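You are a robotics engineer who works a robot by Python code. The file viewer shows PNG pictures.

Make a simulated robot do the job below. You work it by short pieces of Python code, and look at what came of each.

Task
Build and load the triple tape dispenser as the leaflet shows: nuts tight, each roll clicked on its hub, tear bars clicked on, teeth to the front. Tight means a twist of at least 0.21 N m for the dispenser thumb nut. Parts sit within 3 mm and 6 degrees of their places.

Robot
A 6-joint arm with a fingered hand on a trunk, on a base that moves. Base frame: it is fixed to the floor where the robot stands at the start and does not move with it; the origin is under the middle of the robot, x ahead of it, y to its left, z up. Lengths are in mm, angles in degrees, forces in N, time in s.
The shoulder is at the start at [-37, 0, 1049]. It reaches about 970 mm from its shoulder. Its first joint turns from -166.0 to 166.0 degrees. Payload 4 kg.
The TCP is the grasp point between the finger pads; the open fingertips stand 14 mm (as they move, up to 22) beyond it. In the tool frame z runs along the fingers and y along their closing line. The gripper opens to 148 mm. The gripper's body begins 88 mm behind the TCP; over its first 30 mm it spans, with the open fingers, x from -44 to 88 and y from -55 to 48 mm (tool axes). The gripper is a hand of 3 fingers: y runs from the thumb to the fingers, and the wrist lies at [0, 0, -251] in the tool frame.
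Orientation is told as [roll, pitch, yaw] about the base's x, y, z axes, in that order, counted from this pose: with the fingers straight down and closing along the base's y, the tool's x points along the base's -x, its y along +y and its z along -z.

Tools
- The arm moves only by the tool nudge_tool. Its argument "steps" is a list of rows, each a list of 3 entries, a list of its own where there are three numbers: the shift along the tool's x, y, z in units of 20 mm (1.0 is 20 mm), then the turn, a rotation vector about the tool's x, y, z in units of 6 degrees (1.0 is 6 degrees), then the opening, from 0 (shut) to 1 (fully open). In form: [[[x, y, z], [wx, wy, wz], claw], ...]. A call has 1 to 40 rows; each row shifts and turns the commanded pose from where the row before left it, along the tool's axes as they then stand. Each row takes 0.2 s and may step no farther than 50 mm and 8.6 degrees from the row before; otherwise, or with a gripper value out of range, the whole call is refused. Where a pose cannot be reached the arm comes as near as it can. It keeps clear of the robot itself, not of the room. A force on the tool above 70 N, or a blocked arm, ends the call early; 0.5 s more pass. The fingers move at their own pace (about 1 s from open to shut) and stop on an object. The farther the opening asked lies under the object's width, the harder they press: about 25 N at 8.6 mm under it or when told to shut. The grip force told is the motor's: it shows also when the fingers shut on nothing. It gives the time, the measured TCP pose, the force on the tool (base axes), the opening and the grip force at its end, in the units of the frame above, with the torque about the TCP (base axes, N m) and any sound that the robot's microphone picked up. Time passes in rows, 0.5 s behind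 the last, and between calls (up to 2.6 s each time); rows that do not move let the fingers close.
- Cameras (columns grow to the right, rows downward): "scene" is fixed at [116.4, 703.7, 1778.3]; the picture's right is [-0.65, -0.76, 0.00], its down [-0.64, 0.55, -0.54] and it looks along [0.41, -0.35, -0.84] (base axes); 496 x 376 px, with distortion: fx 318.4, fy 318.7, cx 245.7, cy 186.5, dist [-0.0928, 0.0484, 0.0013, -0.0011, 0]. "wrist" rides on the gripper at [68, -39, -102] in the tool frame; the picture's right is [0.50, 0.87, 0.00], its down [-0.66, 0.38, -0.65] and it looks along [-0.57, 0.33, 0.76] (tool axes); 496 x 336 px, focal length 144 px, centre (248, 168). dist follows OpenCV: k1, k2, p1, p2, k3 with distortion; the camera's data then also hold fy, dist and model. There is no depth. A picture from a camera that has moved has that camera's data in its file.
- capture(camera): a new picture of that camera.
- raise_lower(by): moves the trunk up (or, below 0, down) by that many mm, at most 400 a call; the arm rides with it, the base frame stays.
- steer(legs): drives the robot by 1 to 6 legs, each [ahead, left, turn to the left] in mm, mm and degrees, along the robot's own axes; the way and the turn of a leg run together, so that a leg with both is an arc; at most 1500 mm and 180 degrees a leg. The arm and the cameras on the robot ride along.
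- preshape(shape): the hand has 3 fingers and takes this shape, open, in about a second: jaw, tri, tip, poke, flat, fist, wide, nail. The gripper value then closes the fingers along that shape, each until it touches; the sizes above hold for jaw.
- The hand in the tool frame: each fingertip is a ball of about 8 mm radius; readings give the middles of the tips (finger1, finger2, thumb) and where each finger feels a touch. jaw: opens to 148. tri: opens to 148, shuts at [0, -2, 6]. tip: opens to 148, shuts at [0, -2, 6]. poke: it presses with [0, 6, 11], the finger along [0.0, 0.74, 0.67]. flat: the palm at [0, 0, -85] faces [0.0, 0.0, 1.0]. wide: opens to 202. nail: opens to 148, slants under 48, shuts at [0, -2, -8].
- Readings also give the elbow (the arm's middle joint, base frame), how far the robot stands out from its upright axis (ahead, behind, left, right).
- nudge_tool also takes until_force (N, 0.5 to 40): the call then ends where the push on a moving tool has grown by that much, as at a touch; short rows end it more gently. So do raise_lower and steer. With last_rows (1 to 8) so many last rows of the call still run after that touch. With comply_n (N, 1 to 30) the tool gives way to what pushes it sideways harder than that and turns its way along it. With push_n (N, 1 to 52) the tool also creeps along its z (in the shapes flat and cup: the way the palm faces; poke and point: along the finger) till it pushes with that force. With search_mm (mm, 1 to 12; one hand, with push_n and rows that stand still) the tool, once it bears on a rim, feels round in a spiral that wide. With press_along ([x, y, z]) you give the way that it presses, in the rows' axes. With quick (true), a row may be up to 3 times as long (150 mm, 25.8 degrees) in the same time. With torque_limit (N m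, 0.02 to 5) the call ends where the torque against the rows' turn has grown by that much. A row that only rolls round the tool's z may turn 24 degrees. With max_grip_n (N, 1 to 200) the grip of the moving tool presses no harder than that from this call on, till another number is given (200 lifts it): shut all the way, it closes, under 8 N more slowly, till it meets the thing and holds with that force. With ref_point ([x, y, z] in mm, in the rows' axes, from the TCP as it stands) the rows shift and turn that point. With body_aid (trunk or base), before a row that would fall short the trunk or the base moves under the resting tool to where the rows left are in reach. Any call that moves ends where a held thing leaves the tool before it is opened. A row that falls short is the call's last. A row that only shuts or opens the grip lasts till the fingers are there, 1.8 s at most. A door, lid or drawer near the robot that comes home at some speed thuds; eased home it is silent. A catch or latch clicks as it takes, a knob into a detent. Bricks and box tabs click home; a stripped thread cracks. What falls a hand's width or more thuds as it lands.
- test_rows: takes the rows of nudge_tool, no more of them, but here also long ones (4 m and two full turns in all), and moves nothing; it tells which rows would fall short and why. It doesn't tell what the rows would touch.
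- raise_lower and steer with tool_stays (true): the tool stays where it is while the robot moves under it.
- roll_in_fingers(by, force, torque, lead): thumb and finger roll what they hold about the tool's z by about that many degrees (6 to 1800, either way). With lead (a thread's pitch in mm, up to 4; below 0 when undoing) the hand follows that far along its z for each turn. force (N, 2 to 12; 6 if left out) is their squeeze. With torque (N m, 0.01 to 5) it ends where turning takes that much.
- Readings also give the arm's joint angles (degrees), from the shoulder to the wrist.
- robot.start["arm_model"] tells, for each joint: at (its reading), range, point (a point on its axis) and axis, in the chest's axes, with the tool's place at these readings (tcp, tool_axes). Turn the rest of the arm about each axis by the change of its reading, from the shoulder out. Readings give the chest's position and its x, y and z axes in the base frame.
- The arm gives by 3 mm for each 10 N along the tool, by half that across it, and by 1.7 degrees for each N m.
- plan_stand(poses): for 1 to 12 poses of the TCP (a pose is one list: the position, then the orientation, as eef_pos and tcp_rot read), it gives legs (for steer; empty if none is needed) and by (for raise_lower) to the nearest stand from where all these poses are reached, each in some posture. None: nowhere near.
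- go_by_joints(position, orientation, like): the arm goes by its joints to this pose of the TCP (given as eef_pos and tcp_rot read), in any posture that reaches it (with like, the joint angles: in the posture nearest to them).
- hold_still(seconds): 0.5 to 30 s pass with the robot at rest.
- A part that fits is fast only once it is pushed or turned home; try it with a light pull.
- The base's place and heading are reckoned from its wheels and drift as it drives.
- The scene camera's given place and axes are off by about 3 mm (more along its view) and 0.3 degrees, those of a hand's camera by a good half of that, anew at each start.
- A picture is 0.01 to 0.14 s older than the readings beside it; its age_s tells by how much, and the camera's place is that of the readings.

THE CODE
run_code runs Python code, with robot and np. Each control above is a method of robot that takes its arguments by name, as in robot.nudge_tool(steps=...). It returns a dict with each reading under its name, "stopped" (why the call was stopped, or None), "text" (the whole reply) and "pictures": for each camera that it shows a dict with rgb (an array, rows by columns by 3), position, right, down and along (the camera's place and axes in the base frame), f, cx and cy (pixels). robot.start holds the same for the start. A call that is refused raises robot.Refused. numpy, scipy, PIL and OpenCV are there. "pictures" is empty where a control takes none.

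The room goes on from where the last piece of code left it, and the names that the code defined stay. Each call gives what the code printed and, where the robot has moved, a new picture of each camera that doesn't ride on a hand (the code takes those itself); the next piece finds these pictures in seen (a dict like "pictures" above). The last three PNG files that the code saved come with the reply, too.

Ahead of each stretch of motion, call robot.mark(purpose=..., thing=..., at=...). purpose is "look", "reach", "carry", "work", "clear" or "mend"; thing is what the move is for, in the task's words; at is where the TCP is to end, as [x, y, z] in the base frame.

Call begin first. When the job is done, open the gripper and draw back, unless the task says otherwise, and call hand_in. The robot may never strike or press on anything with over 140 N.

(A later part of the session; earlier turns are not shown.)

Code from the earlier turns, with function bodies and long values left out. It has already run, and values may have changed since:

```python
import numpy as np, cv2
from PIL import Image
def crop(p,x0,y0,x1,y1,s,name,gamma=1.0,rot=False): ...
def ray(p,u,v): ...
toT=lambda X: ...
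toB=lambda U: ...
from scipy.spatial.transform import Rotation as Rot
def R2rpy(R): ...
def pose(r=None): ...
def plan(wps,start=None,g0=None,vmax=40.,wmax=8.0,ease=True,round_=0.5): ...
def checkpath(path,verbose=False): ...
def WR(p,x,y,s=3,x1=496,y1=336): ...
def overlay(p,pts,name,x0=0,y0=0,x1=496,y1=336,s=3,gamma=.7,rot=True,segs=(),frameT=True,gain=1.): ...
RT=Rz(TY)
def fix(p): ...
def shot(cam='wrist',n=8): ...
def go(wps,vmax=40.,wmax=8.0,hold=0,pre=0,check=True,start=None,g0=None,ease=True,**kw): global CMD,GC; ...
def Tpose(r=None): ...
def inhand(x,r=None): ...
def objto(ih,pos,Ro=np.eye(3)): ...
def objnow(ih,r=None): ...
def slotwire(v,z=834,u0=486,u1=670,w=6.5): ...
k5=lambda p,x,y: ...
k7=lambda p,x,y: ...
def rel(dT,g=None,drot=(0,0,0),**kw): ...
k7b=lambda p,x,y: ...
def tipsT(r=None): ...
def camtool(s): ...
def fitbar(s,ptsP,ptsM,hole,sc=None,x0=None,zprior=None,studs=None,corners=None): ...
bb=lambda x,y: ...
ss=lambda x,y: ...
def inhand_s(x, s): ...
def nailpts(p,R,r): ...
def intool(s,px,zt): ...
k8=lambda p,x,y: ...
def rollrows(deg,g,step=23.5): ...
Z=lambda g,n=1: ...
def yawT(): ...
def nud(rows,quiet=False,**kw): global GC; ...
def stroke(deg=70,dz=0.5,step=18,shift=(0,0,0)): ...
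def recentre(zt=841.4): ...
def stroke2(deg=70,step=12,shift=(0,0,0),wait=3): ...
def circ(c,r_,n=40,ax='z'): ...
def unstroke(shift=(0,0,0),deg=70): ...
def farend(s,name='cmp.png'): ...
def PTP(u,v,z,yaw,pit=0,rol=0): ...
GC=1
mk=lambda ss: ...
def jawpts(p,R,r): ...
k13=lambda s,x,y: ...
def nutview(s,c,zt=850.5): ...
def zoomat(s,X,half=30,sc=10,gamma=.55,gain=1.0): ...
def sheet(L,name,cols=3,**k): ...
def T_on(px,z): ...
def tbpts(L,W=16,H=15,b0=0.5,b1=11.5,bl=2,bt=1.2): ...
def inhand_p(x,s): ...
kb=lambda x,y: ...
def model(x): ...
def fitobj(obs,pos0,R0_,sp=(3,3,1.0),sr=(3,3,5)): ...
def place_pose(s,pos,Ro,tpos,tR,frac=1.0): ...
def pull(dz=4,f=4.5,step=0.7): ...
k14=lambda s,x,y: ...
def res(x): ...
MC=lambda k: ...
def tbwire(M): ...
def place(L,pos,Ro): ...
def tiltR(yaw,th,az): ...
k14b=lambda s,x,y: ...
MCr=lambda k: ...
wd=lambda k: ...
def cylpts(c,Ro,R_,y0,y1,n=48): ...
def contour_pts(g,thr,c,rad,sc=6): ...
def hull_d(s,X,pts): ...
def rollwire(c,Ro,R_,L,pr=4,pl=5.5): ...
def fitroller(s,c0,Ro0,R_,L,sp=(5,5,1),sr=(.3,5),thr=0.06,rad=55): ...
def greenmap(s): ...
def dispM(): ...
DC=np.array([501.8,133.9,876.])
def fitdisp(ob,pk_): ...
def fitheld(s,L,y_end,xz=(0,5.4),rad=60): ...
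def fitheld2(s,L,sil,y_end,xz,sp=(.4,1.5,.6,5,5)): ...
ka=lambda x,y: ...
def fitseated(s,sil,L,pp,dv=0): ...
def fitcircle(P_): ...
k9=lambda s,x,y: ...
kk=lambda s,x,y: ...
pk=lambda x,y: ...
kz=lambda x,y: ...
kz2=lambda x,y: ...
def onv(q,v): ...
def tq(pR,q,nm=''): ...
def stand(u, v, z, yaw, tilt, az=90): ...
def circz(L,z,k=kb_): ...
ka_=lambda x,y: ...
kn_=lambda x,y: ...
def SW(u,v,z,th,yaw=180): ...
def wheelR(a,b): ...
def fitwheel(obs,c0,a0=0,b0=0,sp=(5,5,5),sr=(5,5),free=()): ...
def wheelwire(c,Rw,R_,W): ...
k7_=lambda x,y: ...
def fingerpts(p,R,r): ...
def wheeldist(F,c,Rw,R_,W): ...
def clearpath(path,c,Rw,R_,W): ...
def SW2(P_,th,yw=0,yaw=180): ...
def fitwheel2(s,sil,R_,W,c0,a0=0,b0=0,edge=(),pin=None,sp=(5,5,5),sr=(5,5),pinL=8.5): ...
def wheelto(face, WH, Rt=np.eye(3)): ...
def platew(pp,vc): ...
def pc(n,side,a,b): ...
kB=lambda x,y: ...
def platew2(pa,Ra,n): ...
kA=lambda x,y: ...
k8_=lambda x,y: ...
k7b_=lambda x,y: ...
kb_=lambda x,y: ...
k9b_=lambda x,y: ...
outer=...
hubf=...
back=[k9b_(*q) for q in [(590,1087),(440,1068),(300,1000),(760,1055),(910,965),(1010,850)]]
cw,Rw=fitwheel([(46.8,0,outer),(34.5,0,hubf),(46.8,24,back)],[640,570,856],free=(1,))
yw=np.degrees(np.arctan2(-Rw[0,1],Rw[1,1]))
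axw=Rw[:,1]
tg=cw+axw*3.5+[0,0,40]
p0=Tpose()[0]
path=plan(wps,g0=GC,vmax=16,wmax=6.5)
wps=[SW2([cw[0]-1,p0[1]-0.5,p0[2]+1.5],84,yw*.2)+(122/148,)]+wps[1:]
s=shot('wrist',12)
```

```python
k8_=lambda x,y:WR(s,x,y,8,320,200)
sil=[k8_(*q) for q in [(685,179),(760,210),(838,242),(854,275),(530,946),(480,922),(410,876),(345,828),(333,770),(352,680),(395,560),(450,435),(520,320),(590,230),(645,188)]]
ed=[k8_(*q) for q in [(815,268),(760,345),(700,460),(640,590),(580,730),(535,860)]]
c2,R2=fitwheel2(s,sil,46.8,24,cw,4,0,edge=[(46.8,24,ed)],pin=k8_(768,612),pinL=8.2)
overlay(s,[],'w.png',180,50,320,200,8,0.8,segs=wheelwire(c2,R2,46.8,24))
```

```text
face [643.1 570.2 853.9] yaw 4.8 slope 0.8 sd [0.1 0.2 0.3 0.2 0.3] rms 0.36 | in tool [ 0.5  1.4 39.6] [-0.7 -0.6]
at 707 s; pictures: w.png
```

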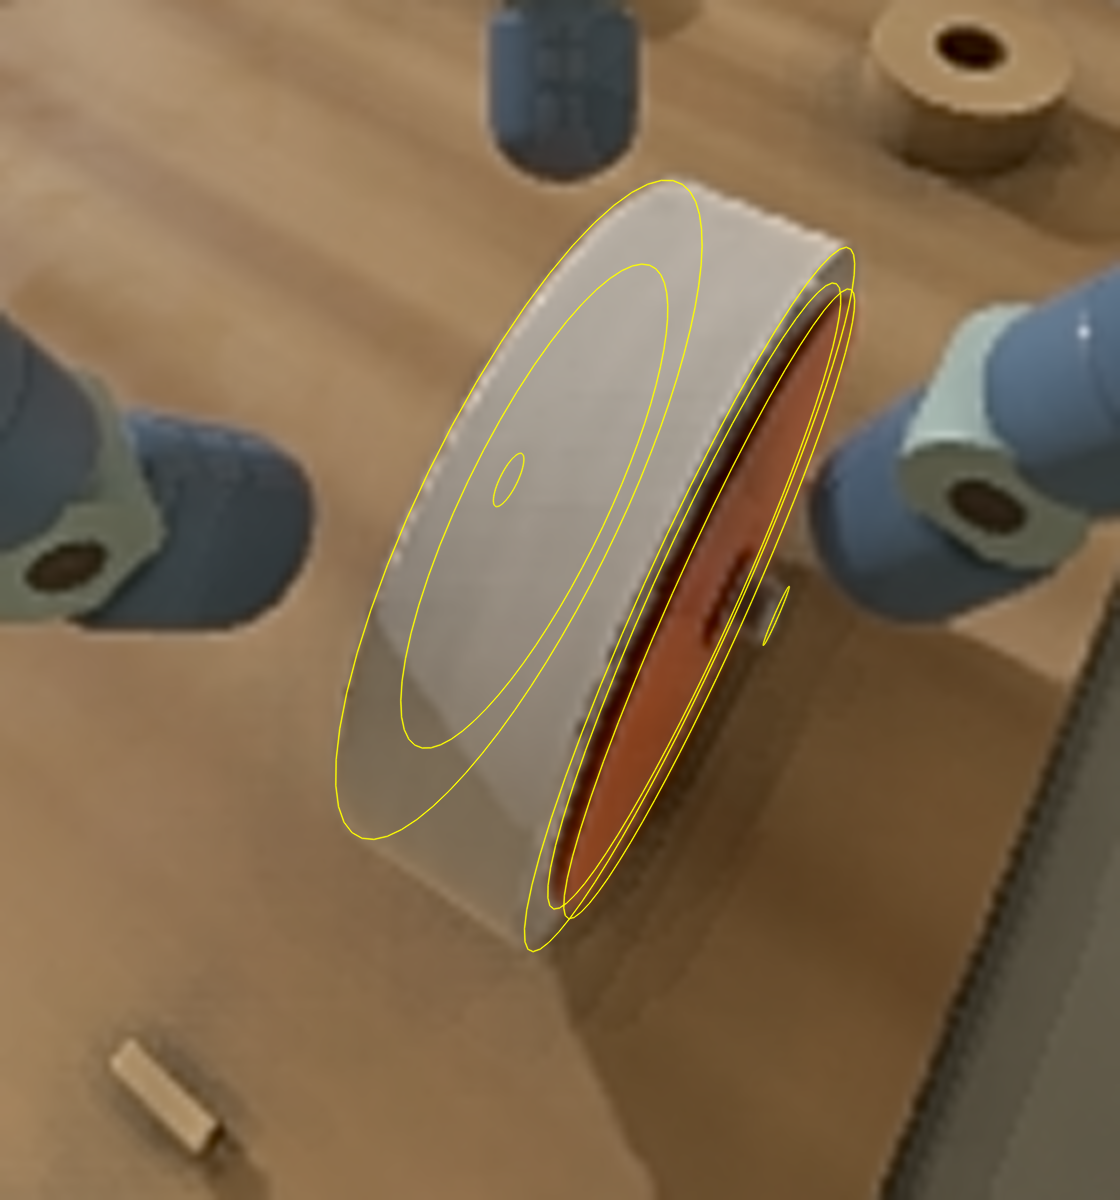

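```python
p,R=pose(); d_=(R.T@toB(axw*3.2+[0.4,0,0])/20)
g=26/148
rows=[[(d_*0.6).tolist(),[0,0,0],54/148],[(d_*0.4).tolist(),[0,0,0],48/148]]+[[[0,0,0],[0,0,0],w/148] for w in (43,38)]+[[(-d_*0.25).tolist(),[0,0,0],32/148],[(-d_*0.2).tolist(),[0,0,0],26/148]]+[[[0,0,0],[0,0,0],g]]*3
r=nud(rows,max_grip_n=20)
s=shot('wrist',12); print(camtool(s)[0],tipsT()); overlay(s,[],'w.png',180,50,320,200,8,0.8,segs=wheelwire(c2,R2,46.8,24))
```

```text
t 709.9 T: [642.2 573.  893.1] rpyT [  -0.2   -0.4 -175.9] F [ 1.1 -0.2 -1.2] M [0.0, 0.0, 0.01] w 33.3 ff 20.2 q [-35.6, 42.1, 0.0, 95.1, -4.2, 39.0, 122.1]
    mean force: [-0.31, -0.03, 0.1]
    fingertips: [[6.9, 11.4, 0.8], [-7.7, 11.1, 0.7], [-0.5, -25.4, 4.8]]
    touch: [[6.1, 5.9, 5.2], [-6.8, 4.3, 5.4], [0.4, -21.2, 5.5]]
    joints allow a turn about the tool's z of: [50.0, -290.0]
    stops so far: 1
[643.1 572.9 893.5] [[649.9 562.1 892.2]
 [635.3 561.3 892.4]
 [639.8 598.3 888.4]]
at 710 s; pictures: scene, w.png
```

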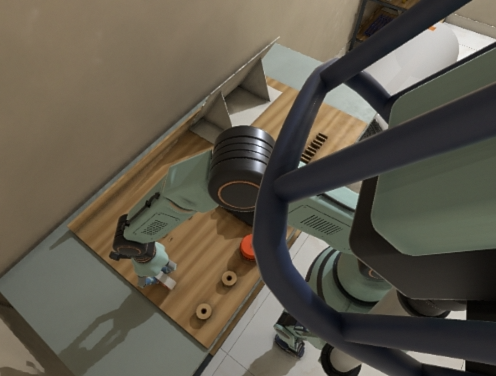

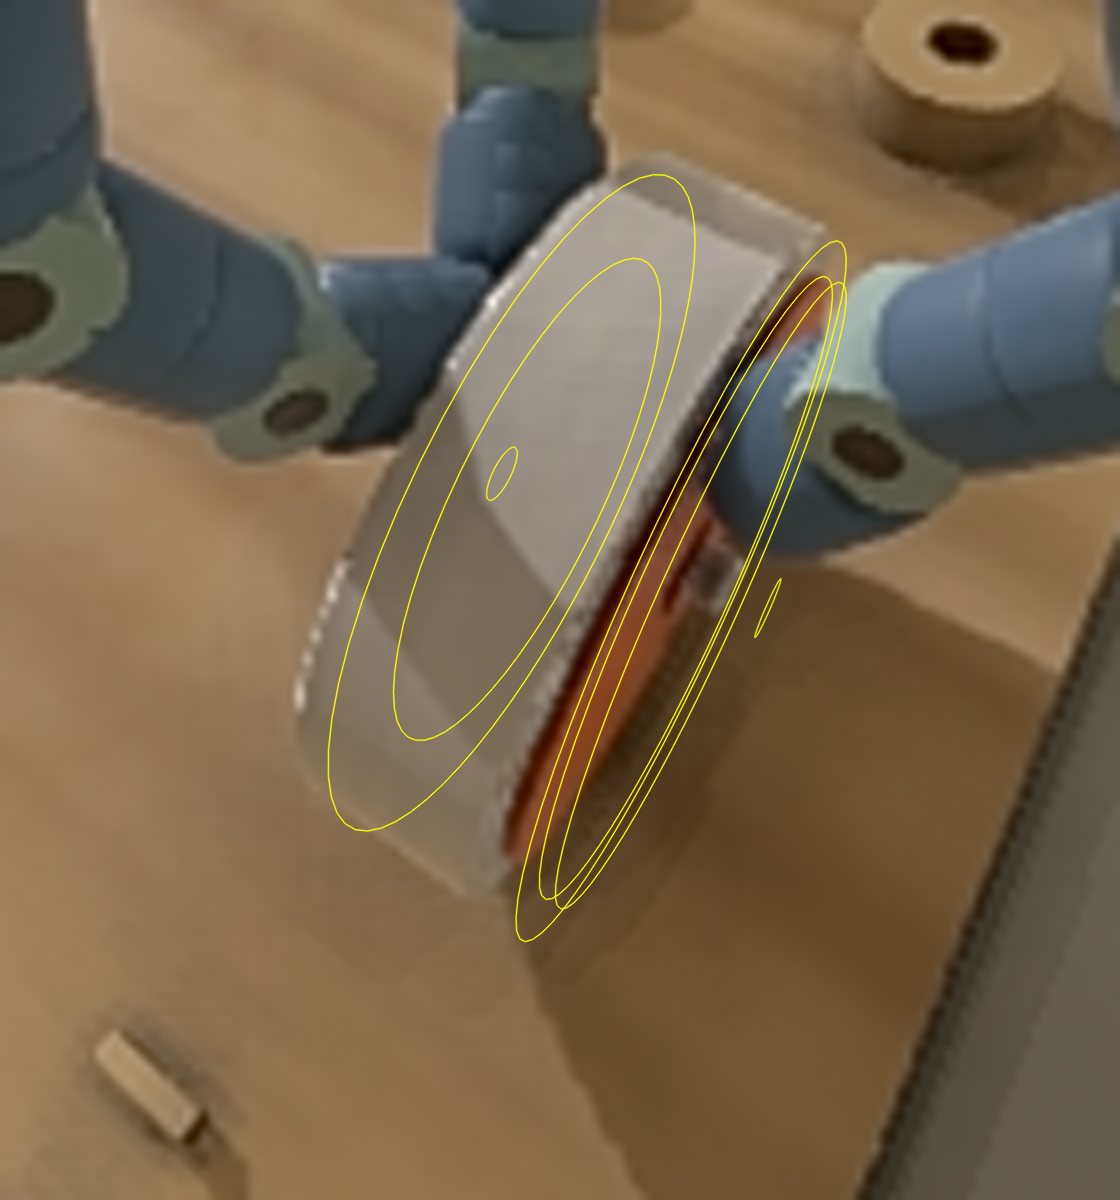

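```python
robot.mark(purpose="carry",thing="white roll on its hub",at=toB([574,180,930]).tolist())
r=go([rel([0,0,8],g),rel([0,-3,32],g)],vmax=9,hold=2)
s=shot('wrist',12); WA6=s; print(camtool(s)[0],tipsT()); crop(s,180,50,320,200,8,'w.png',0.8,True)
```

```text
rows 5 ik err 0.0 qmin [-35.6  38.3  95.5  -4.1  39.2 121.6] qmax [-35.5  41.4  95.9  -3.9  41.9 122. ]
t 711.5 T: [642.2 570.2 925.4] rpyT [  -0.2   -0.4 -175.9] F [ 1.1 -0.6 -1.3] M [-0.03, 0.02, -0.02] w 32.1 ff 18.8 q [-35.5, 38.4, 0.0, 95.6, -4.0, 42.1, 121.6]
    mean force: [0.05, -0.34, -0.94]
    fingertips: [[7.7, 9.9, 0.7], [-7.6, 10.0, 1.5], [0.4, -26.4, 5.2]]
    touch: [[6.5, 5.1, 5.8], [-7.9, 4.0, 5.4], [0.5, -21.8, 5.1]]
    joints allow a turn about the tool's z of: [50.0, -290.0]
    stops so far: 1
[642.3 570.3 925.3] [[650.6 560.9 924.6]
 [635.4 559.7 923.9]
 [640.7 596.5 920.3]]
at 712 s; pictures: scene, w.png
```

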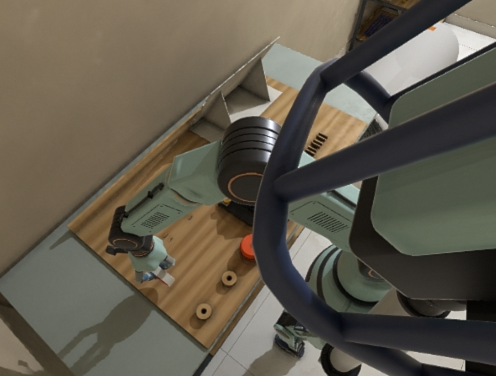

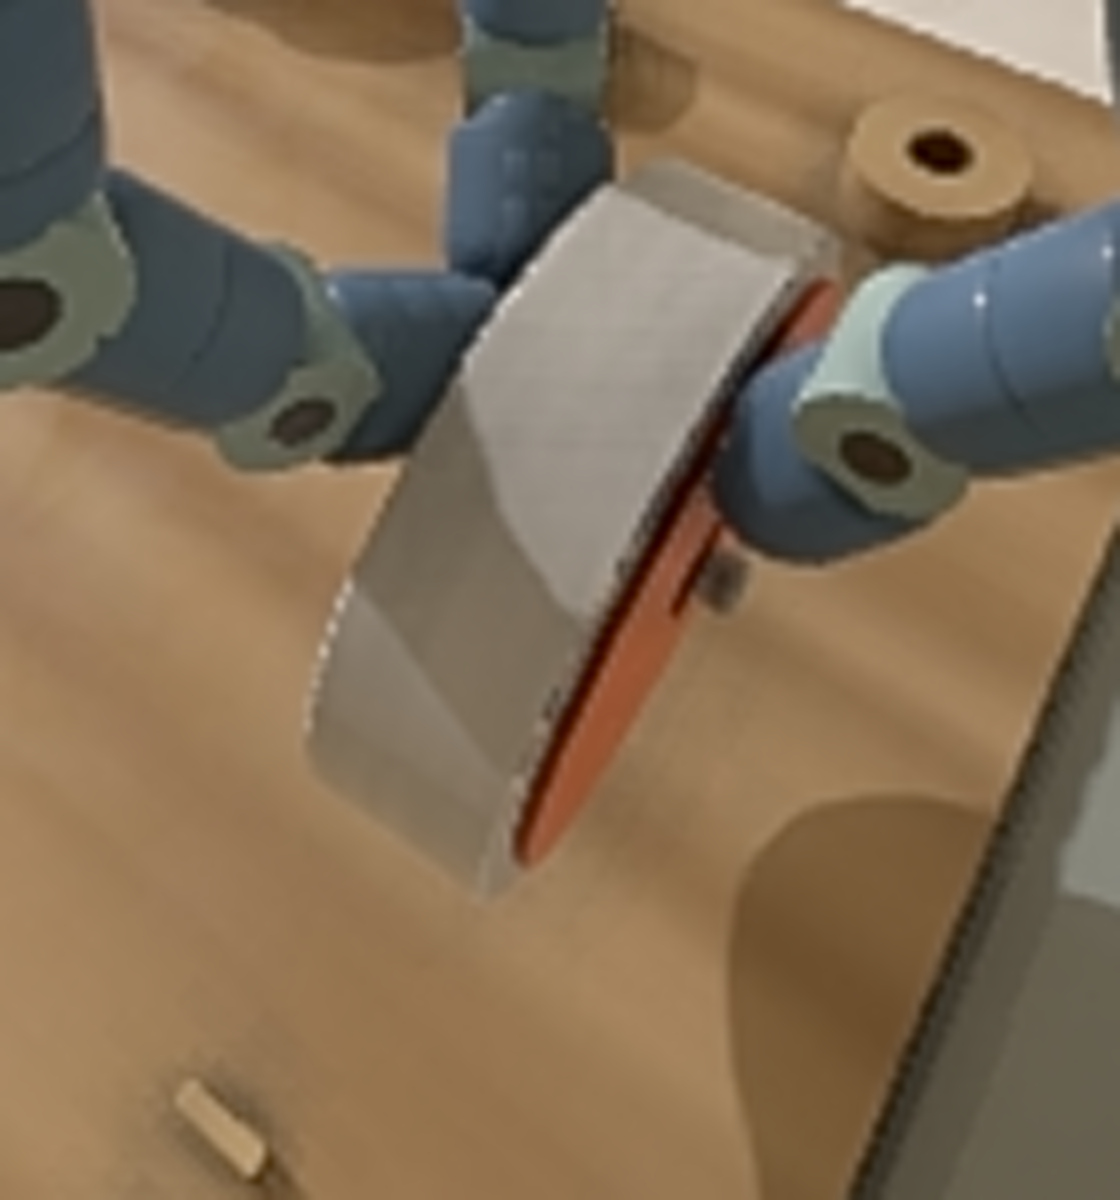

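```python
k8_=lambda x,y:WR(s,x,y,8,320,200)
sil=[k8_(*q) for q in [(675,160),(750,192),(825,228),(838,250),(488,900),(440,874),(375,830),(318,785),(304,740),(320,660),(360,555),(420,435),(490,315),(560,228),(630,172)]]
ed=[k8_(*q) for q in [(800,265),(745,340),(680,455),(615,580),(550,710),(497,835)]]
fl=[k8_(*q) for q in [(524,850),(560,765),(620,635),(680,520),(790,335),(822,292)]]
c2,R2=fitwheel2(s,sil,46.8,24,c2+[0,-5,32],4,-4,edge=[(46.8,24,ed),(42,26,fl)],pin=k8_(729,585),pinL=8.0)
overlay(s,[],'w.png',180,50,320,200,8,0.8,segs=wheelwire(c2,R2,46.8,24))
Pc,Rc=camtool(s); WH=(Rc.T@(c2-Pc),Rc.T@R2)
Ph,Rh=wheelto([574.5,175.2,889],WH); print(toT(Ph),R2rpy(RT.T@Rh))
# DIP joint centres by back-projection (pin caps)
```

```text
face [641.1 563.6 887.5] yaw 3.5 slope -3.9 sd [0.1 0.2 0.3 0.2 0.3] rms 0.29 | in tool [-1.4  6.7 37.8] [0.6 4. ]
[576.  179.2 927.2] [  -4.    -0.2 -179.4]
at 712 s; pictures: w.png
```

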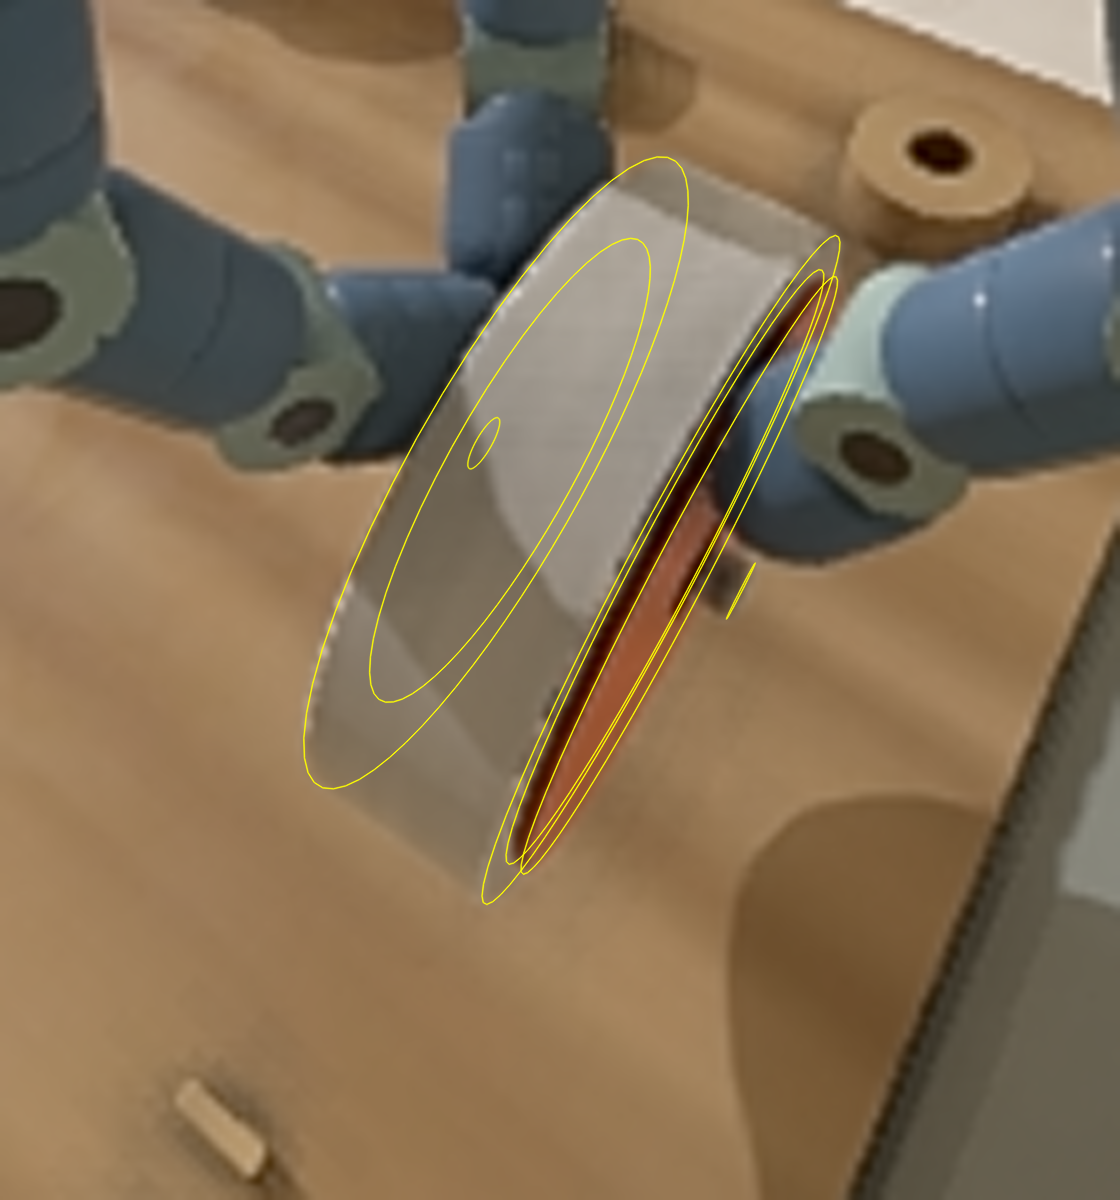

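```python
Ph,Rh=wheelto([574.6,175.6,968],WH)
wps=[(toB([638,520,980]),Rh,g),(toB([605,350,1018]),Rh,g),(Ph+toB([3,35,12]),Rh,g),(Ph,Rh,g)]
r=go(wps,vmax=28,hold=2)
s=shot('wrist',16); WA7=s; print(camtool(s)[0]); crop(s,180,50,320,200,8,'w.png',0.7,True); crop(s,180,0,300,140,9,'w2.png',0.5,True)
```

```text
rows 17 ik err 0.0 qmin [-34.5  11.7  97.3  -2.8  40.7  66.5] qmax [ 14.5  36.2 122.6   7.7  42.6 120.5]
t 715.4 T: [ 574.3  179.9 1007.5] rpyT [  -3.8    0.2 -179.5] F [ 0.3  0.  -0.7] M [-0.02, -0.06, -0.01] w 32.8 ff 20.5 q [14.3, 13.3, 0.0, 122.6, 7.7, 40.4, 66.8]
    mean force: [-0.31, -0.16, -1.11]
    fingertips: [[9.6, 8.8, 1.7], [-7.8, 8.9, 1.3], [0.2, -27.5, 4.5]]
    touch: [[8.9, 3.1, 5.9], [-7.8, 3.7, 6.6], [-0.6, -22.6, 4.7]]
    joints allow a turn about the tool's z of: [100.0, -240.0]
    stops so far: 1
[ 575.1  179.4 1007.8]
at 715 s; pictures: scene, w.png, w2.png
```

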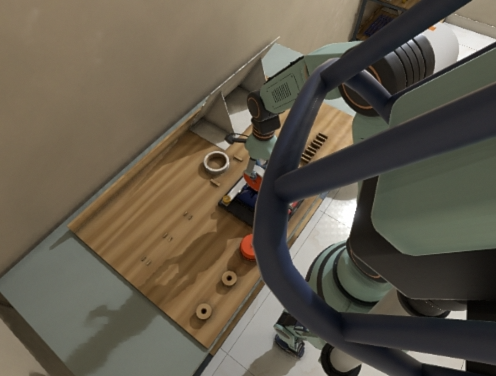

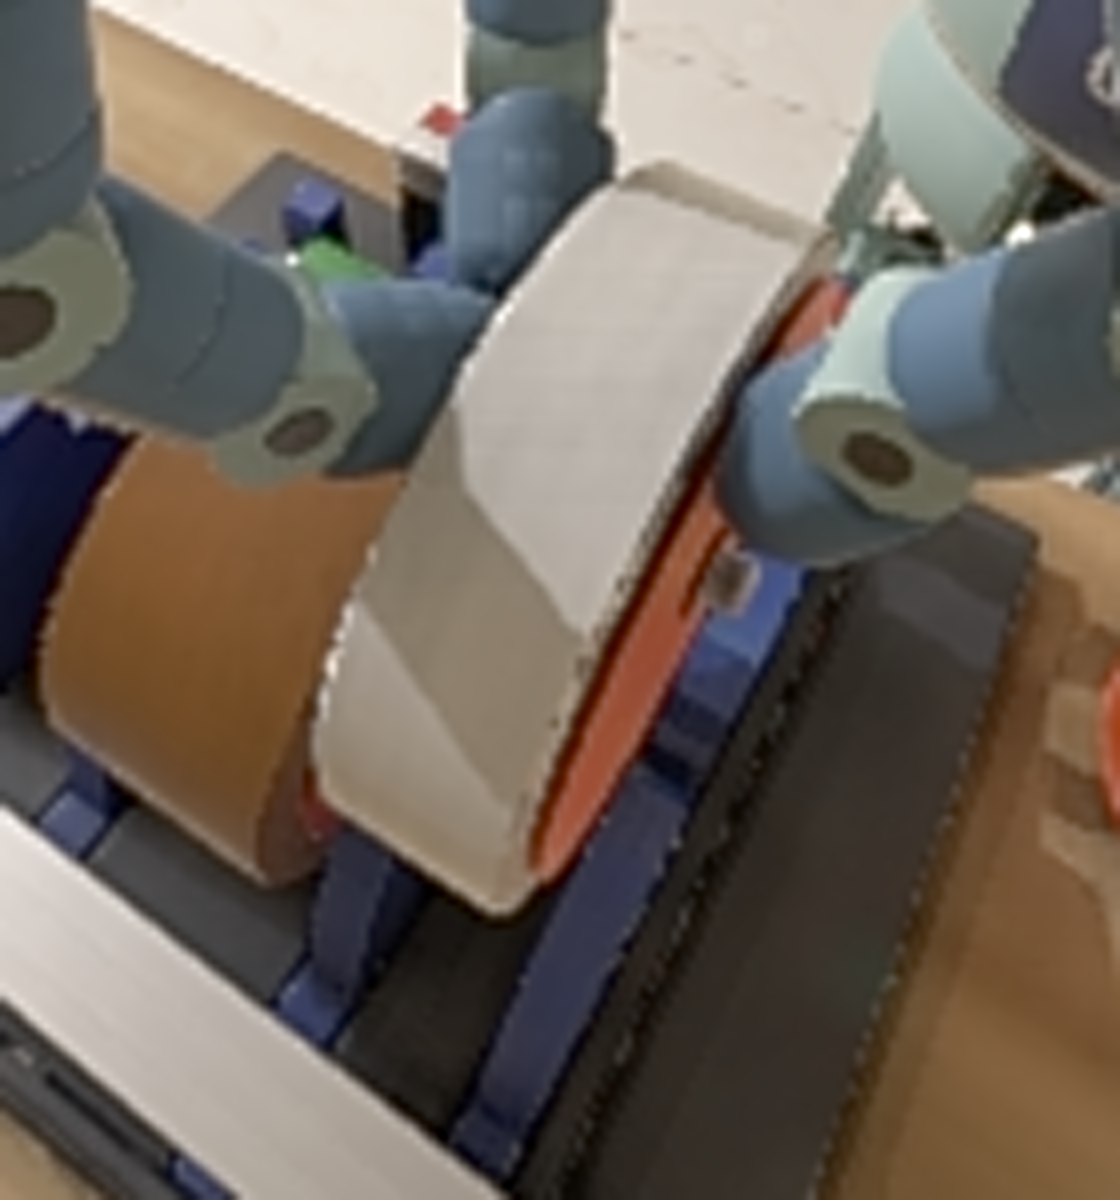

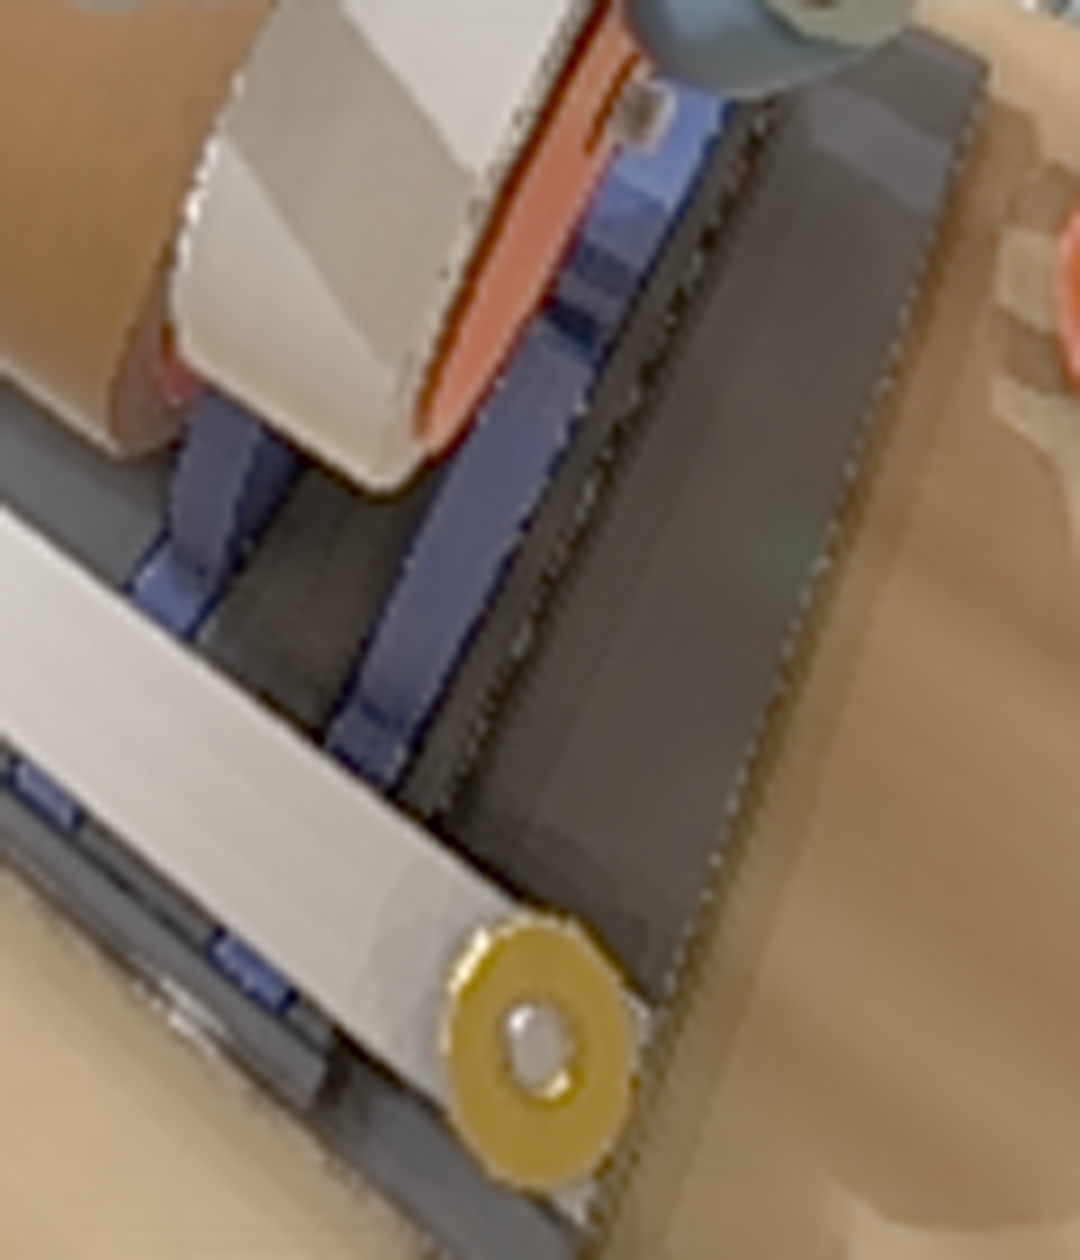

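```python
k8_=lambda x,y:WR(s,x,y,8,320,200); kC=lambda x,y:WR(s,x,y,9,300,140)
sil=[k8_(*q) for q in [(675,163),(750,195),(822,230),(497,917),(440,884),(380,842),(325,800),(311,750),(326,665),(365,560),(422,437),(490,320),(560,232),(630,175)]]
ed=[k8_(*q) for q in [(800,265),(748,340),(685,455),(622,580),(558,715),(507,845)]]
fl=[k8_(*q) for q in [(536,868),(570,775),(628,645),(688,520),(792,335),(825,292)]]
c2,R2=fitwheel2(s,sil,46.8,24,[574.6,175.6,968],0,0,edge=[(46.8,24,ed),(42,26,fl)],pin=k8_(740,592),pinL=8.0)
PROF3=np.array([[-87,50],[-77,50],[-66,50],[-45,58],[-19,84],[-9,84],[9,84],[19,84],[34,67],[45,40],[55,8],[94.5,8]],float)
def onprof(q):
    o,d=ray(*q); o=toT(o); d=toT(d); t=np.linspace(50,400,3501); X=o+t[:,None]*d/np.linalg.norm(d)
    i=np.argmax(X[:,2]<826+np.interp(X[:,0]-574.5,PROF3[:,0],PROF3[:,1])); return X[i]
inn=np.array([onprof(kC(*q)) for q in [(330,745),(355,695),(385,620),(420,535),(460,455)]]); out=np.array([onprof(kC(*q)) for q in [(392,790),(412,735),(465,625),(530,510),(578,430),(597,372),(640,270),(690,175),(725,100)]])
print(inn.round(1),out.round(1),toT(np.array(s['position'])))
silB=[k8_(*q) for q in [(130,440),(85,520),(52,600),(40,680),(55,730),(120,780),(200,838),(268,886)]]
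edB=[k8_(*q) for q in [(258,850),(275,760),(305,670),(345,575)]]
cB2,RB2=fitwheel2(s,silB,51.7,48,[575,109.5,889],0,0,edge=[(51.7,48,edB)],sp=(3,3,.7),sr=(.4,.4))
overlay(s,[],'w.png',180,50,320,200,8,0.7,segs=wheelwire(c2,R2,46.8,24)+wheelwire(cB2,RB2,51.7,48)[:2]+platew(DC,208.7))
```

```text
face [574.9 177.1 969.9] yaw 0.4 slope 1.7 sd [0.1 0.3 0.3 0.2 0.3] rms 0.29 | in tool [-0.3  4.8 37.7] [0.1 2.1]
[[639.  204.  833.9]
 [631.2 203.8 834. ]
 [621.4 203.4 859.8]
 [611.7 203.1 885. ]
 [602.1 203.4 900.2]] [[638.6 216.2 834. ]
 [630.7 215.2 833.9]
 [616.6 214.7 873. ]
 [602.8 215.6 899.4]
 [592.5 216.5 910. ]
 [584.3 215.3 910. ]
 [568.  214.4 909.9]
 [546.5 214.8 900.9]
 [520.5 214.6 880.5]] [ 640.9  213.4 1112.3]
face [575.7 108.7 888. ] yaw 0.7 slope 1.6 sd [0.2 0.5 0.6 0.3 0.3] rms 0.64 | in tool [ -0.4  78.5 114.9] [-0.2  2.3]
at 715 s; pictures: w.png
```

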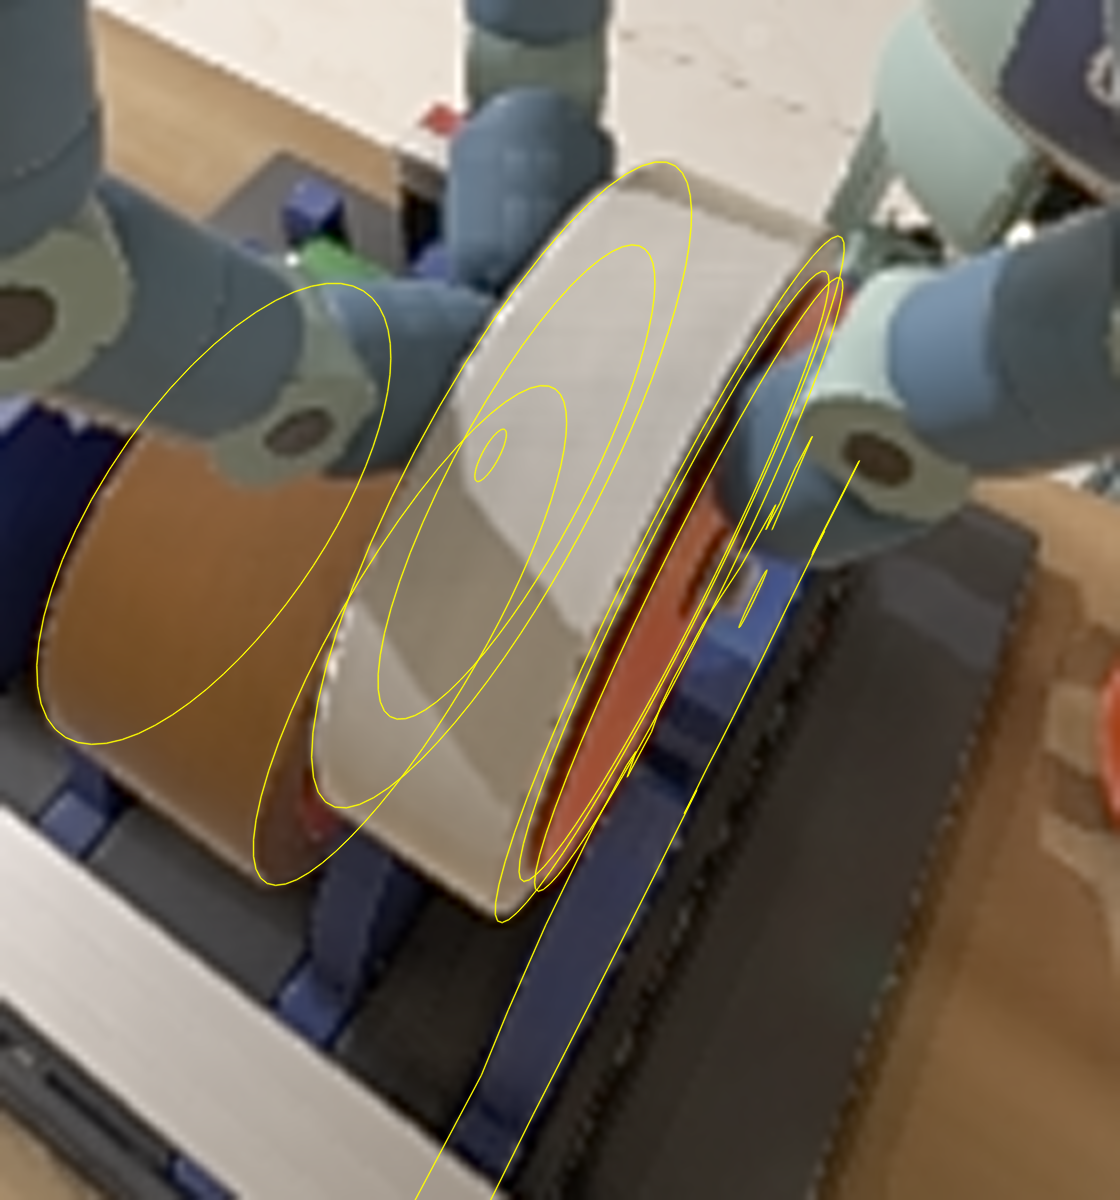

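```python
def about(pt,dT,drot,g):
    p,R=Tpose(); Pc,Rc=camtool(s); pt=np.array(pt)-Pc+p; Q=Rot.from_rotvec(np.radians(drot)).as_matrix()
    return toB(pt+Q@(p-pt)+np.array(dT,float)),RT@Q@R,g
cc=c2+R2[:,1]*13
r=go([about(cc,[0.5,-1.5,-8],(-1.2,0,-0.3),g),about(cc,[0.5,-1.5,-49],(-1.2,0,-0.3),g)],vmax=6,hold=1,until_force=2.2)
s=shot('wrist',16); WA8=s; print(camtool(s)[0]); crop(s,180,50,320,200,8,'w.png',0.7,True); crop(s,180,0,300,140,9,'w2.png',0.5,True)
```

```text
rows 10 ik err 0.0 qmin [ 13.7  13.6 123.    6.1  32.   67.3] qmax [ 14.2  19.1 124.7   7.1  39.5  68.6]
t 718.0 T: [575.6 179.2 959.1] rpyT [  -2.5    0.  -179.8] F [-0.3 -0.7 -0.6] M [-0.03, -0.0, 0.02] w 32.8 ff 20.0 q [13.4, 19.2, 0.0, 124.3, 6.8, 32.4, 68.1]
    fingertips: [[9.6, 8.8, 1.7], [-7.8, 8.9, 1.3], [0.2, -27.5, 4.5]]
    touch: [[9.3, 4.0, 6.1], [-8.5, 3.8, 5.4], [-0.4, -21.8, 4.5]]
    joints allow a turn about the tool's z of: [100.0, -240.0]
    stops so far: 1
[575.6 179.4 959. ]
at 718 s; pictures: scene, w.png, w2.png
```

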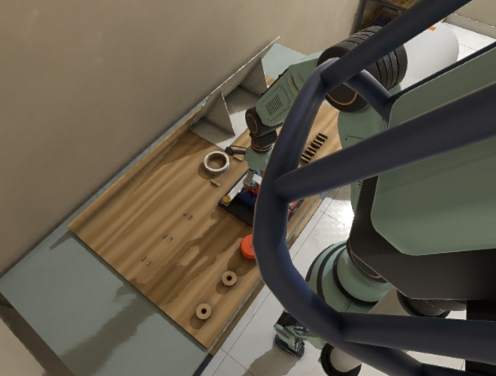

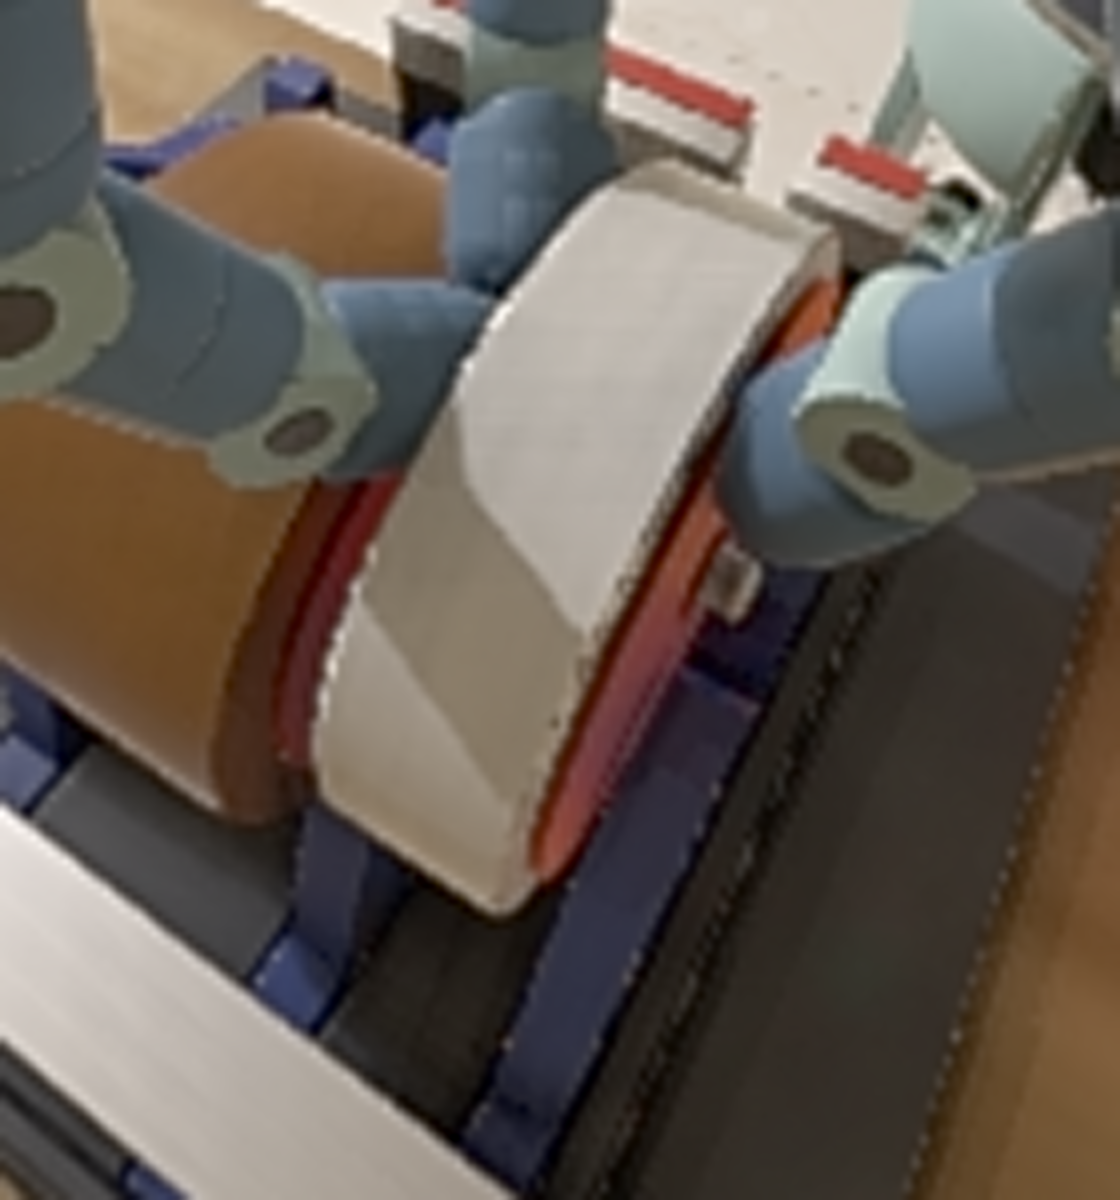

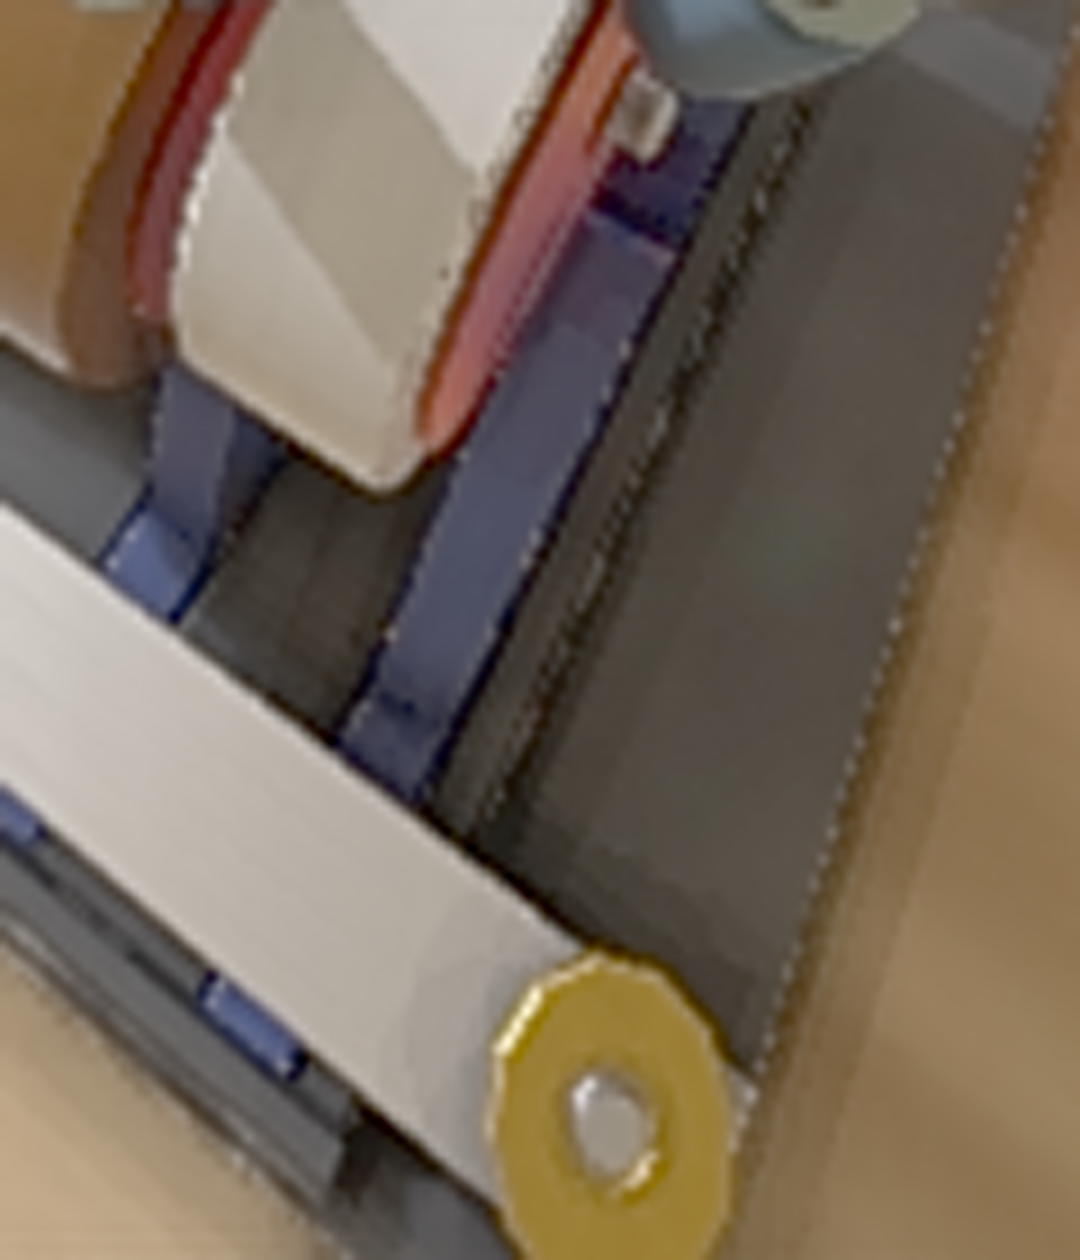

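```python
k8_=lambda x,y:WR(s,x,y,8,320,200); kC=lambda x,y:WR(s,x,y,9,300,140)
sil=[k8_(*q) for q in [(675,163),(750,195),(822,230),(497,917),(440,884),(380,842),(325,800),(311,750),(326,665),(365,560),(422,437),(490,320),(560,232),(630,175)]]
ed=[k8_(*q) for q in [(800,265),(748,340),(685,455),(622,580),(558,715),(507,845)]]
fl=[k8_(*q) for q in [(536,868),(570,775),(628,645),(688,520),(792,335),(825,292)]]
c2,R2=fitwheel2(s,sil,46.8,24,[575,175.6,921],0,0,edge=[(46.8,24,ed),(42,26,fl)],pin=k8_(741,594),pinL=8.0)
inn=np.array([onprof(kC(*q)) for q in [(342,745),(372,690),(410,580),(450,480),(540,295),(590,207)]]); out=np.array([onprof(kC(*q)) for q in [(418,800),(447,725),(510,600),(580,450),(630,350),(673,255),(745,110)]])
print(inn.round(1),out.round(1),toT(np.array(s['position'])))
silB=[k8_(*q) for q in [(155,178),(220,135),(290,114),(360,135),(430,170),(20,675),(100,732),(180,790),(235,822)]]
edB=[k8_(*q) for q in [(213,780),(222,700),(255,600),(300,500)]]
cB2,RB2=fitwheel2(s,silB,51.7,48,[575,109.5,889],0,0,edge=[(51.7,48,edB)],sp=(3,3,.7),sr=(.4,.4))
print(c2-cB2)
```

```text
face [575.2 176.3 921.2] yaw 0.1 slope 0.4 sd [0.1 0.3 0.3 0.2 0.3] rms 0.28 | in tool [-0.3  4.8 37.7] [0.1 2. ]
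[[638.6 203.9 833.9]
 [631.3 204.1 833.9]
 [620.4 203.4 863. ]
 [611.6 203.5 885.2]
 [594.4 204.3 908.9]
 [582.9 204.7 910. ]] [[638.2 216.1 833.9]
 [629.3 215.3 834.7]
 [616.9 215.7 872.4]
 [603.7 215.5 898.4]
 [594.4 215.7 908.9]
 [582.8 215.5 909.9]
 [561.9 215.8 909.9]] [ 641.9  215.6 1062.4]
face [575.3 110.  888.8] yaw 0.3 slope 0.2 sd [0.2 0.4 0.4 0.2 0.3] rms 0.22 | in tool [-0.5 72.4 67.1] [-0.1  2.3]
[-0.1 66.3 32.3]
at 718 s; pictures: none, as the robot has not moved
```

```python
r=go([rel([0.1,-0.4,-6],g),rel([0.1,-0.4,-34],g)],vmax=4,until_force=3.5)
s=shot('wrist',12); WA9=s; print(camtool(s)[0]); crop(s,180,50,320,200,8,'w.png',0.6,True)
```

```text
rows 10 ik err 0.0 qmin [ 13.5  19.5 124.4   6.8  27.2  66.7] qmax [ 13.6  23.8 124.9   7.9  32.   67.9]
t 720.4 T: [575.2 178.9 932.9] rpyT [  -2.5    0.  -179.8] F [-0.9 -0.2 -1.3] M [-0.02, 0.04, 0.02] w 32.9 ff 20.0 q [13.3, 22.7, 0.0, 124.8, 7.6, 28.4, 67.3]
    fingertips: [[9.6, 8.8, 1.7], [-9.5, 8.5, 1.0], [0.2, -27.5, 4.5]]
    touch: [[9.4, 4.3, 6.2], [-8.0, 3.9, 6.5], [-0.2, -22.1, 4.5]]
    joints allow a turn about the tool's z of: [100.0, -240.0]
    heard: pop
    stops so far: 1
    stopped in row 9: the force on the tool changed by as much as was asked; the commanded pose now lies on the row's line, as far along as the tool got
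[575.4 179.5 933. ]
at 720 s; pictures: scene, w.png
```

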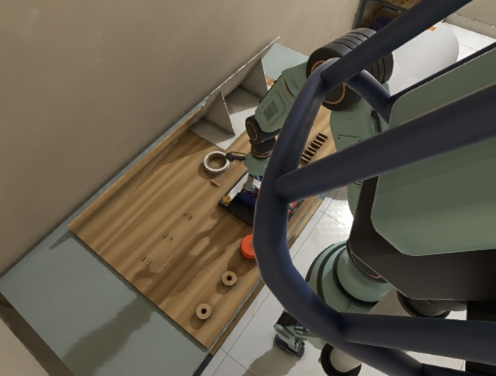

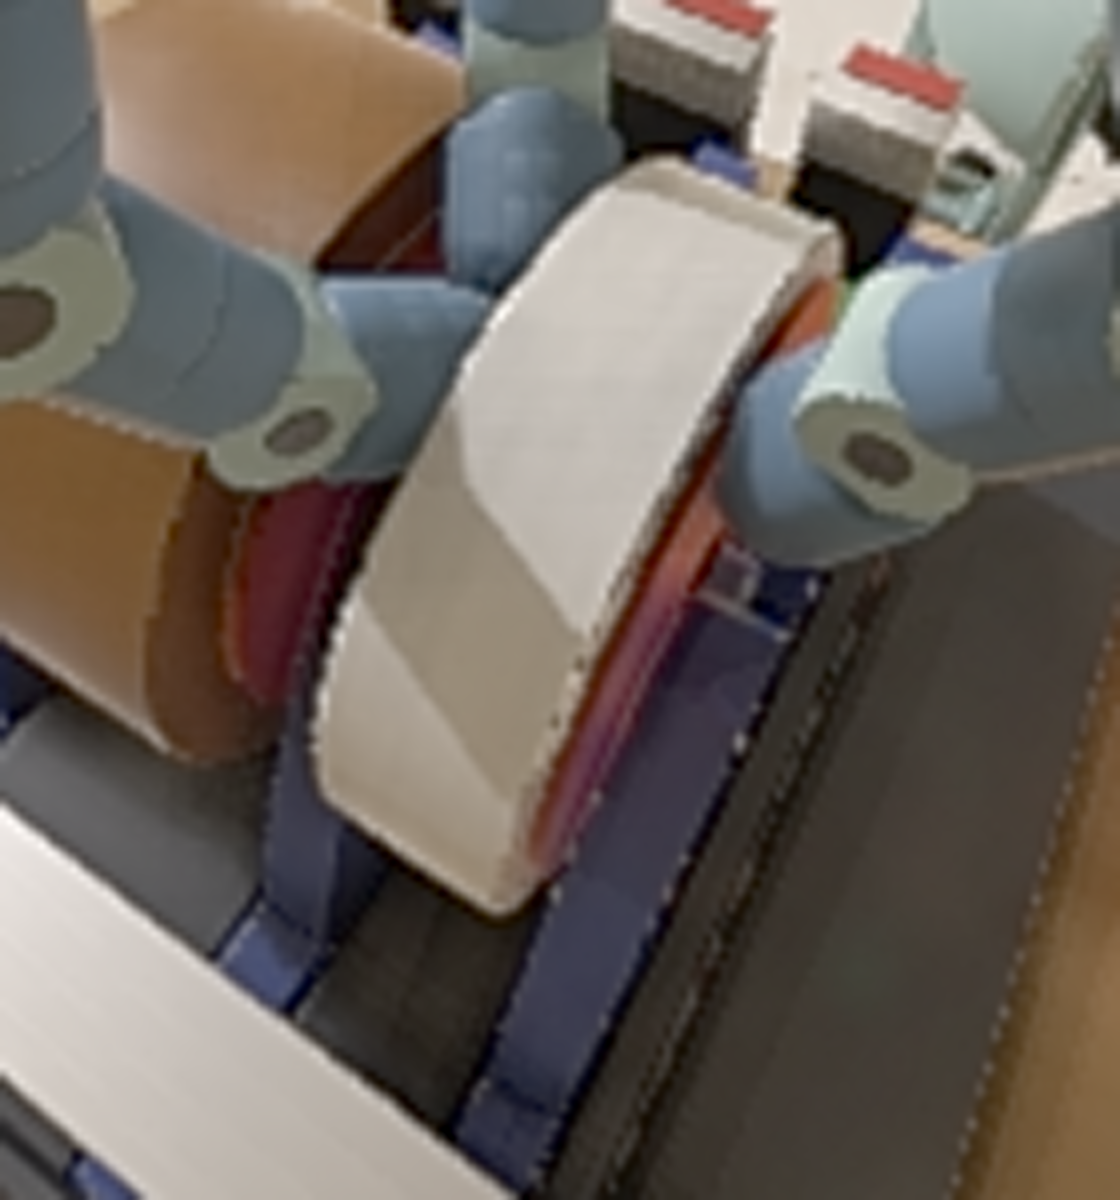

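```python
s=shot('wrist',24); WA9=s
a=overlay(WA8,[],None,262,85,322,165,13,0.5)
b=overlay(WA9,[],None,262,85,322,165,13,0.5)
Image.fromarray(np.hstack([a,b])).save('w.png')
a=overlay(WA8,[],None,205,80,265,180,11,0.6)
b=overlay(WA9,[],None,205,80,265,180,11,0.6)
Image.fromarray(np.hstack([a,b])).save('w2.png')
crop(s,130,50,390,260,5,'w3.png',0.55,True)
```

```text
at 720 s; pictures: w.png, w2.png, w3.png
```

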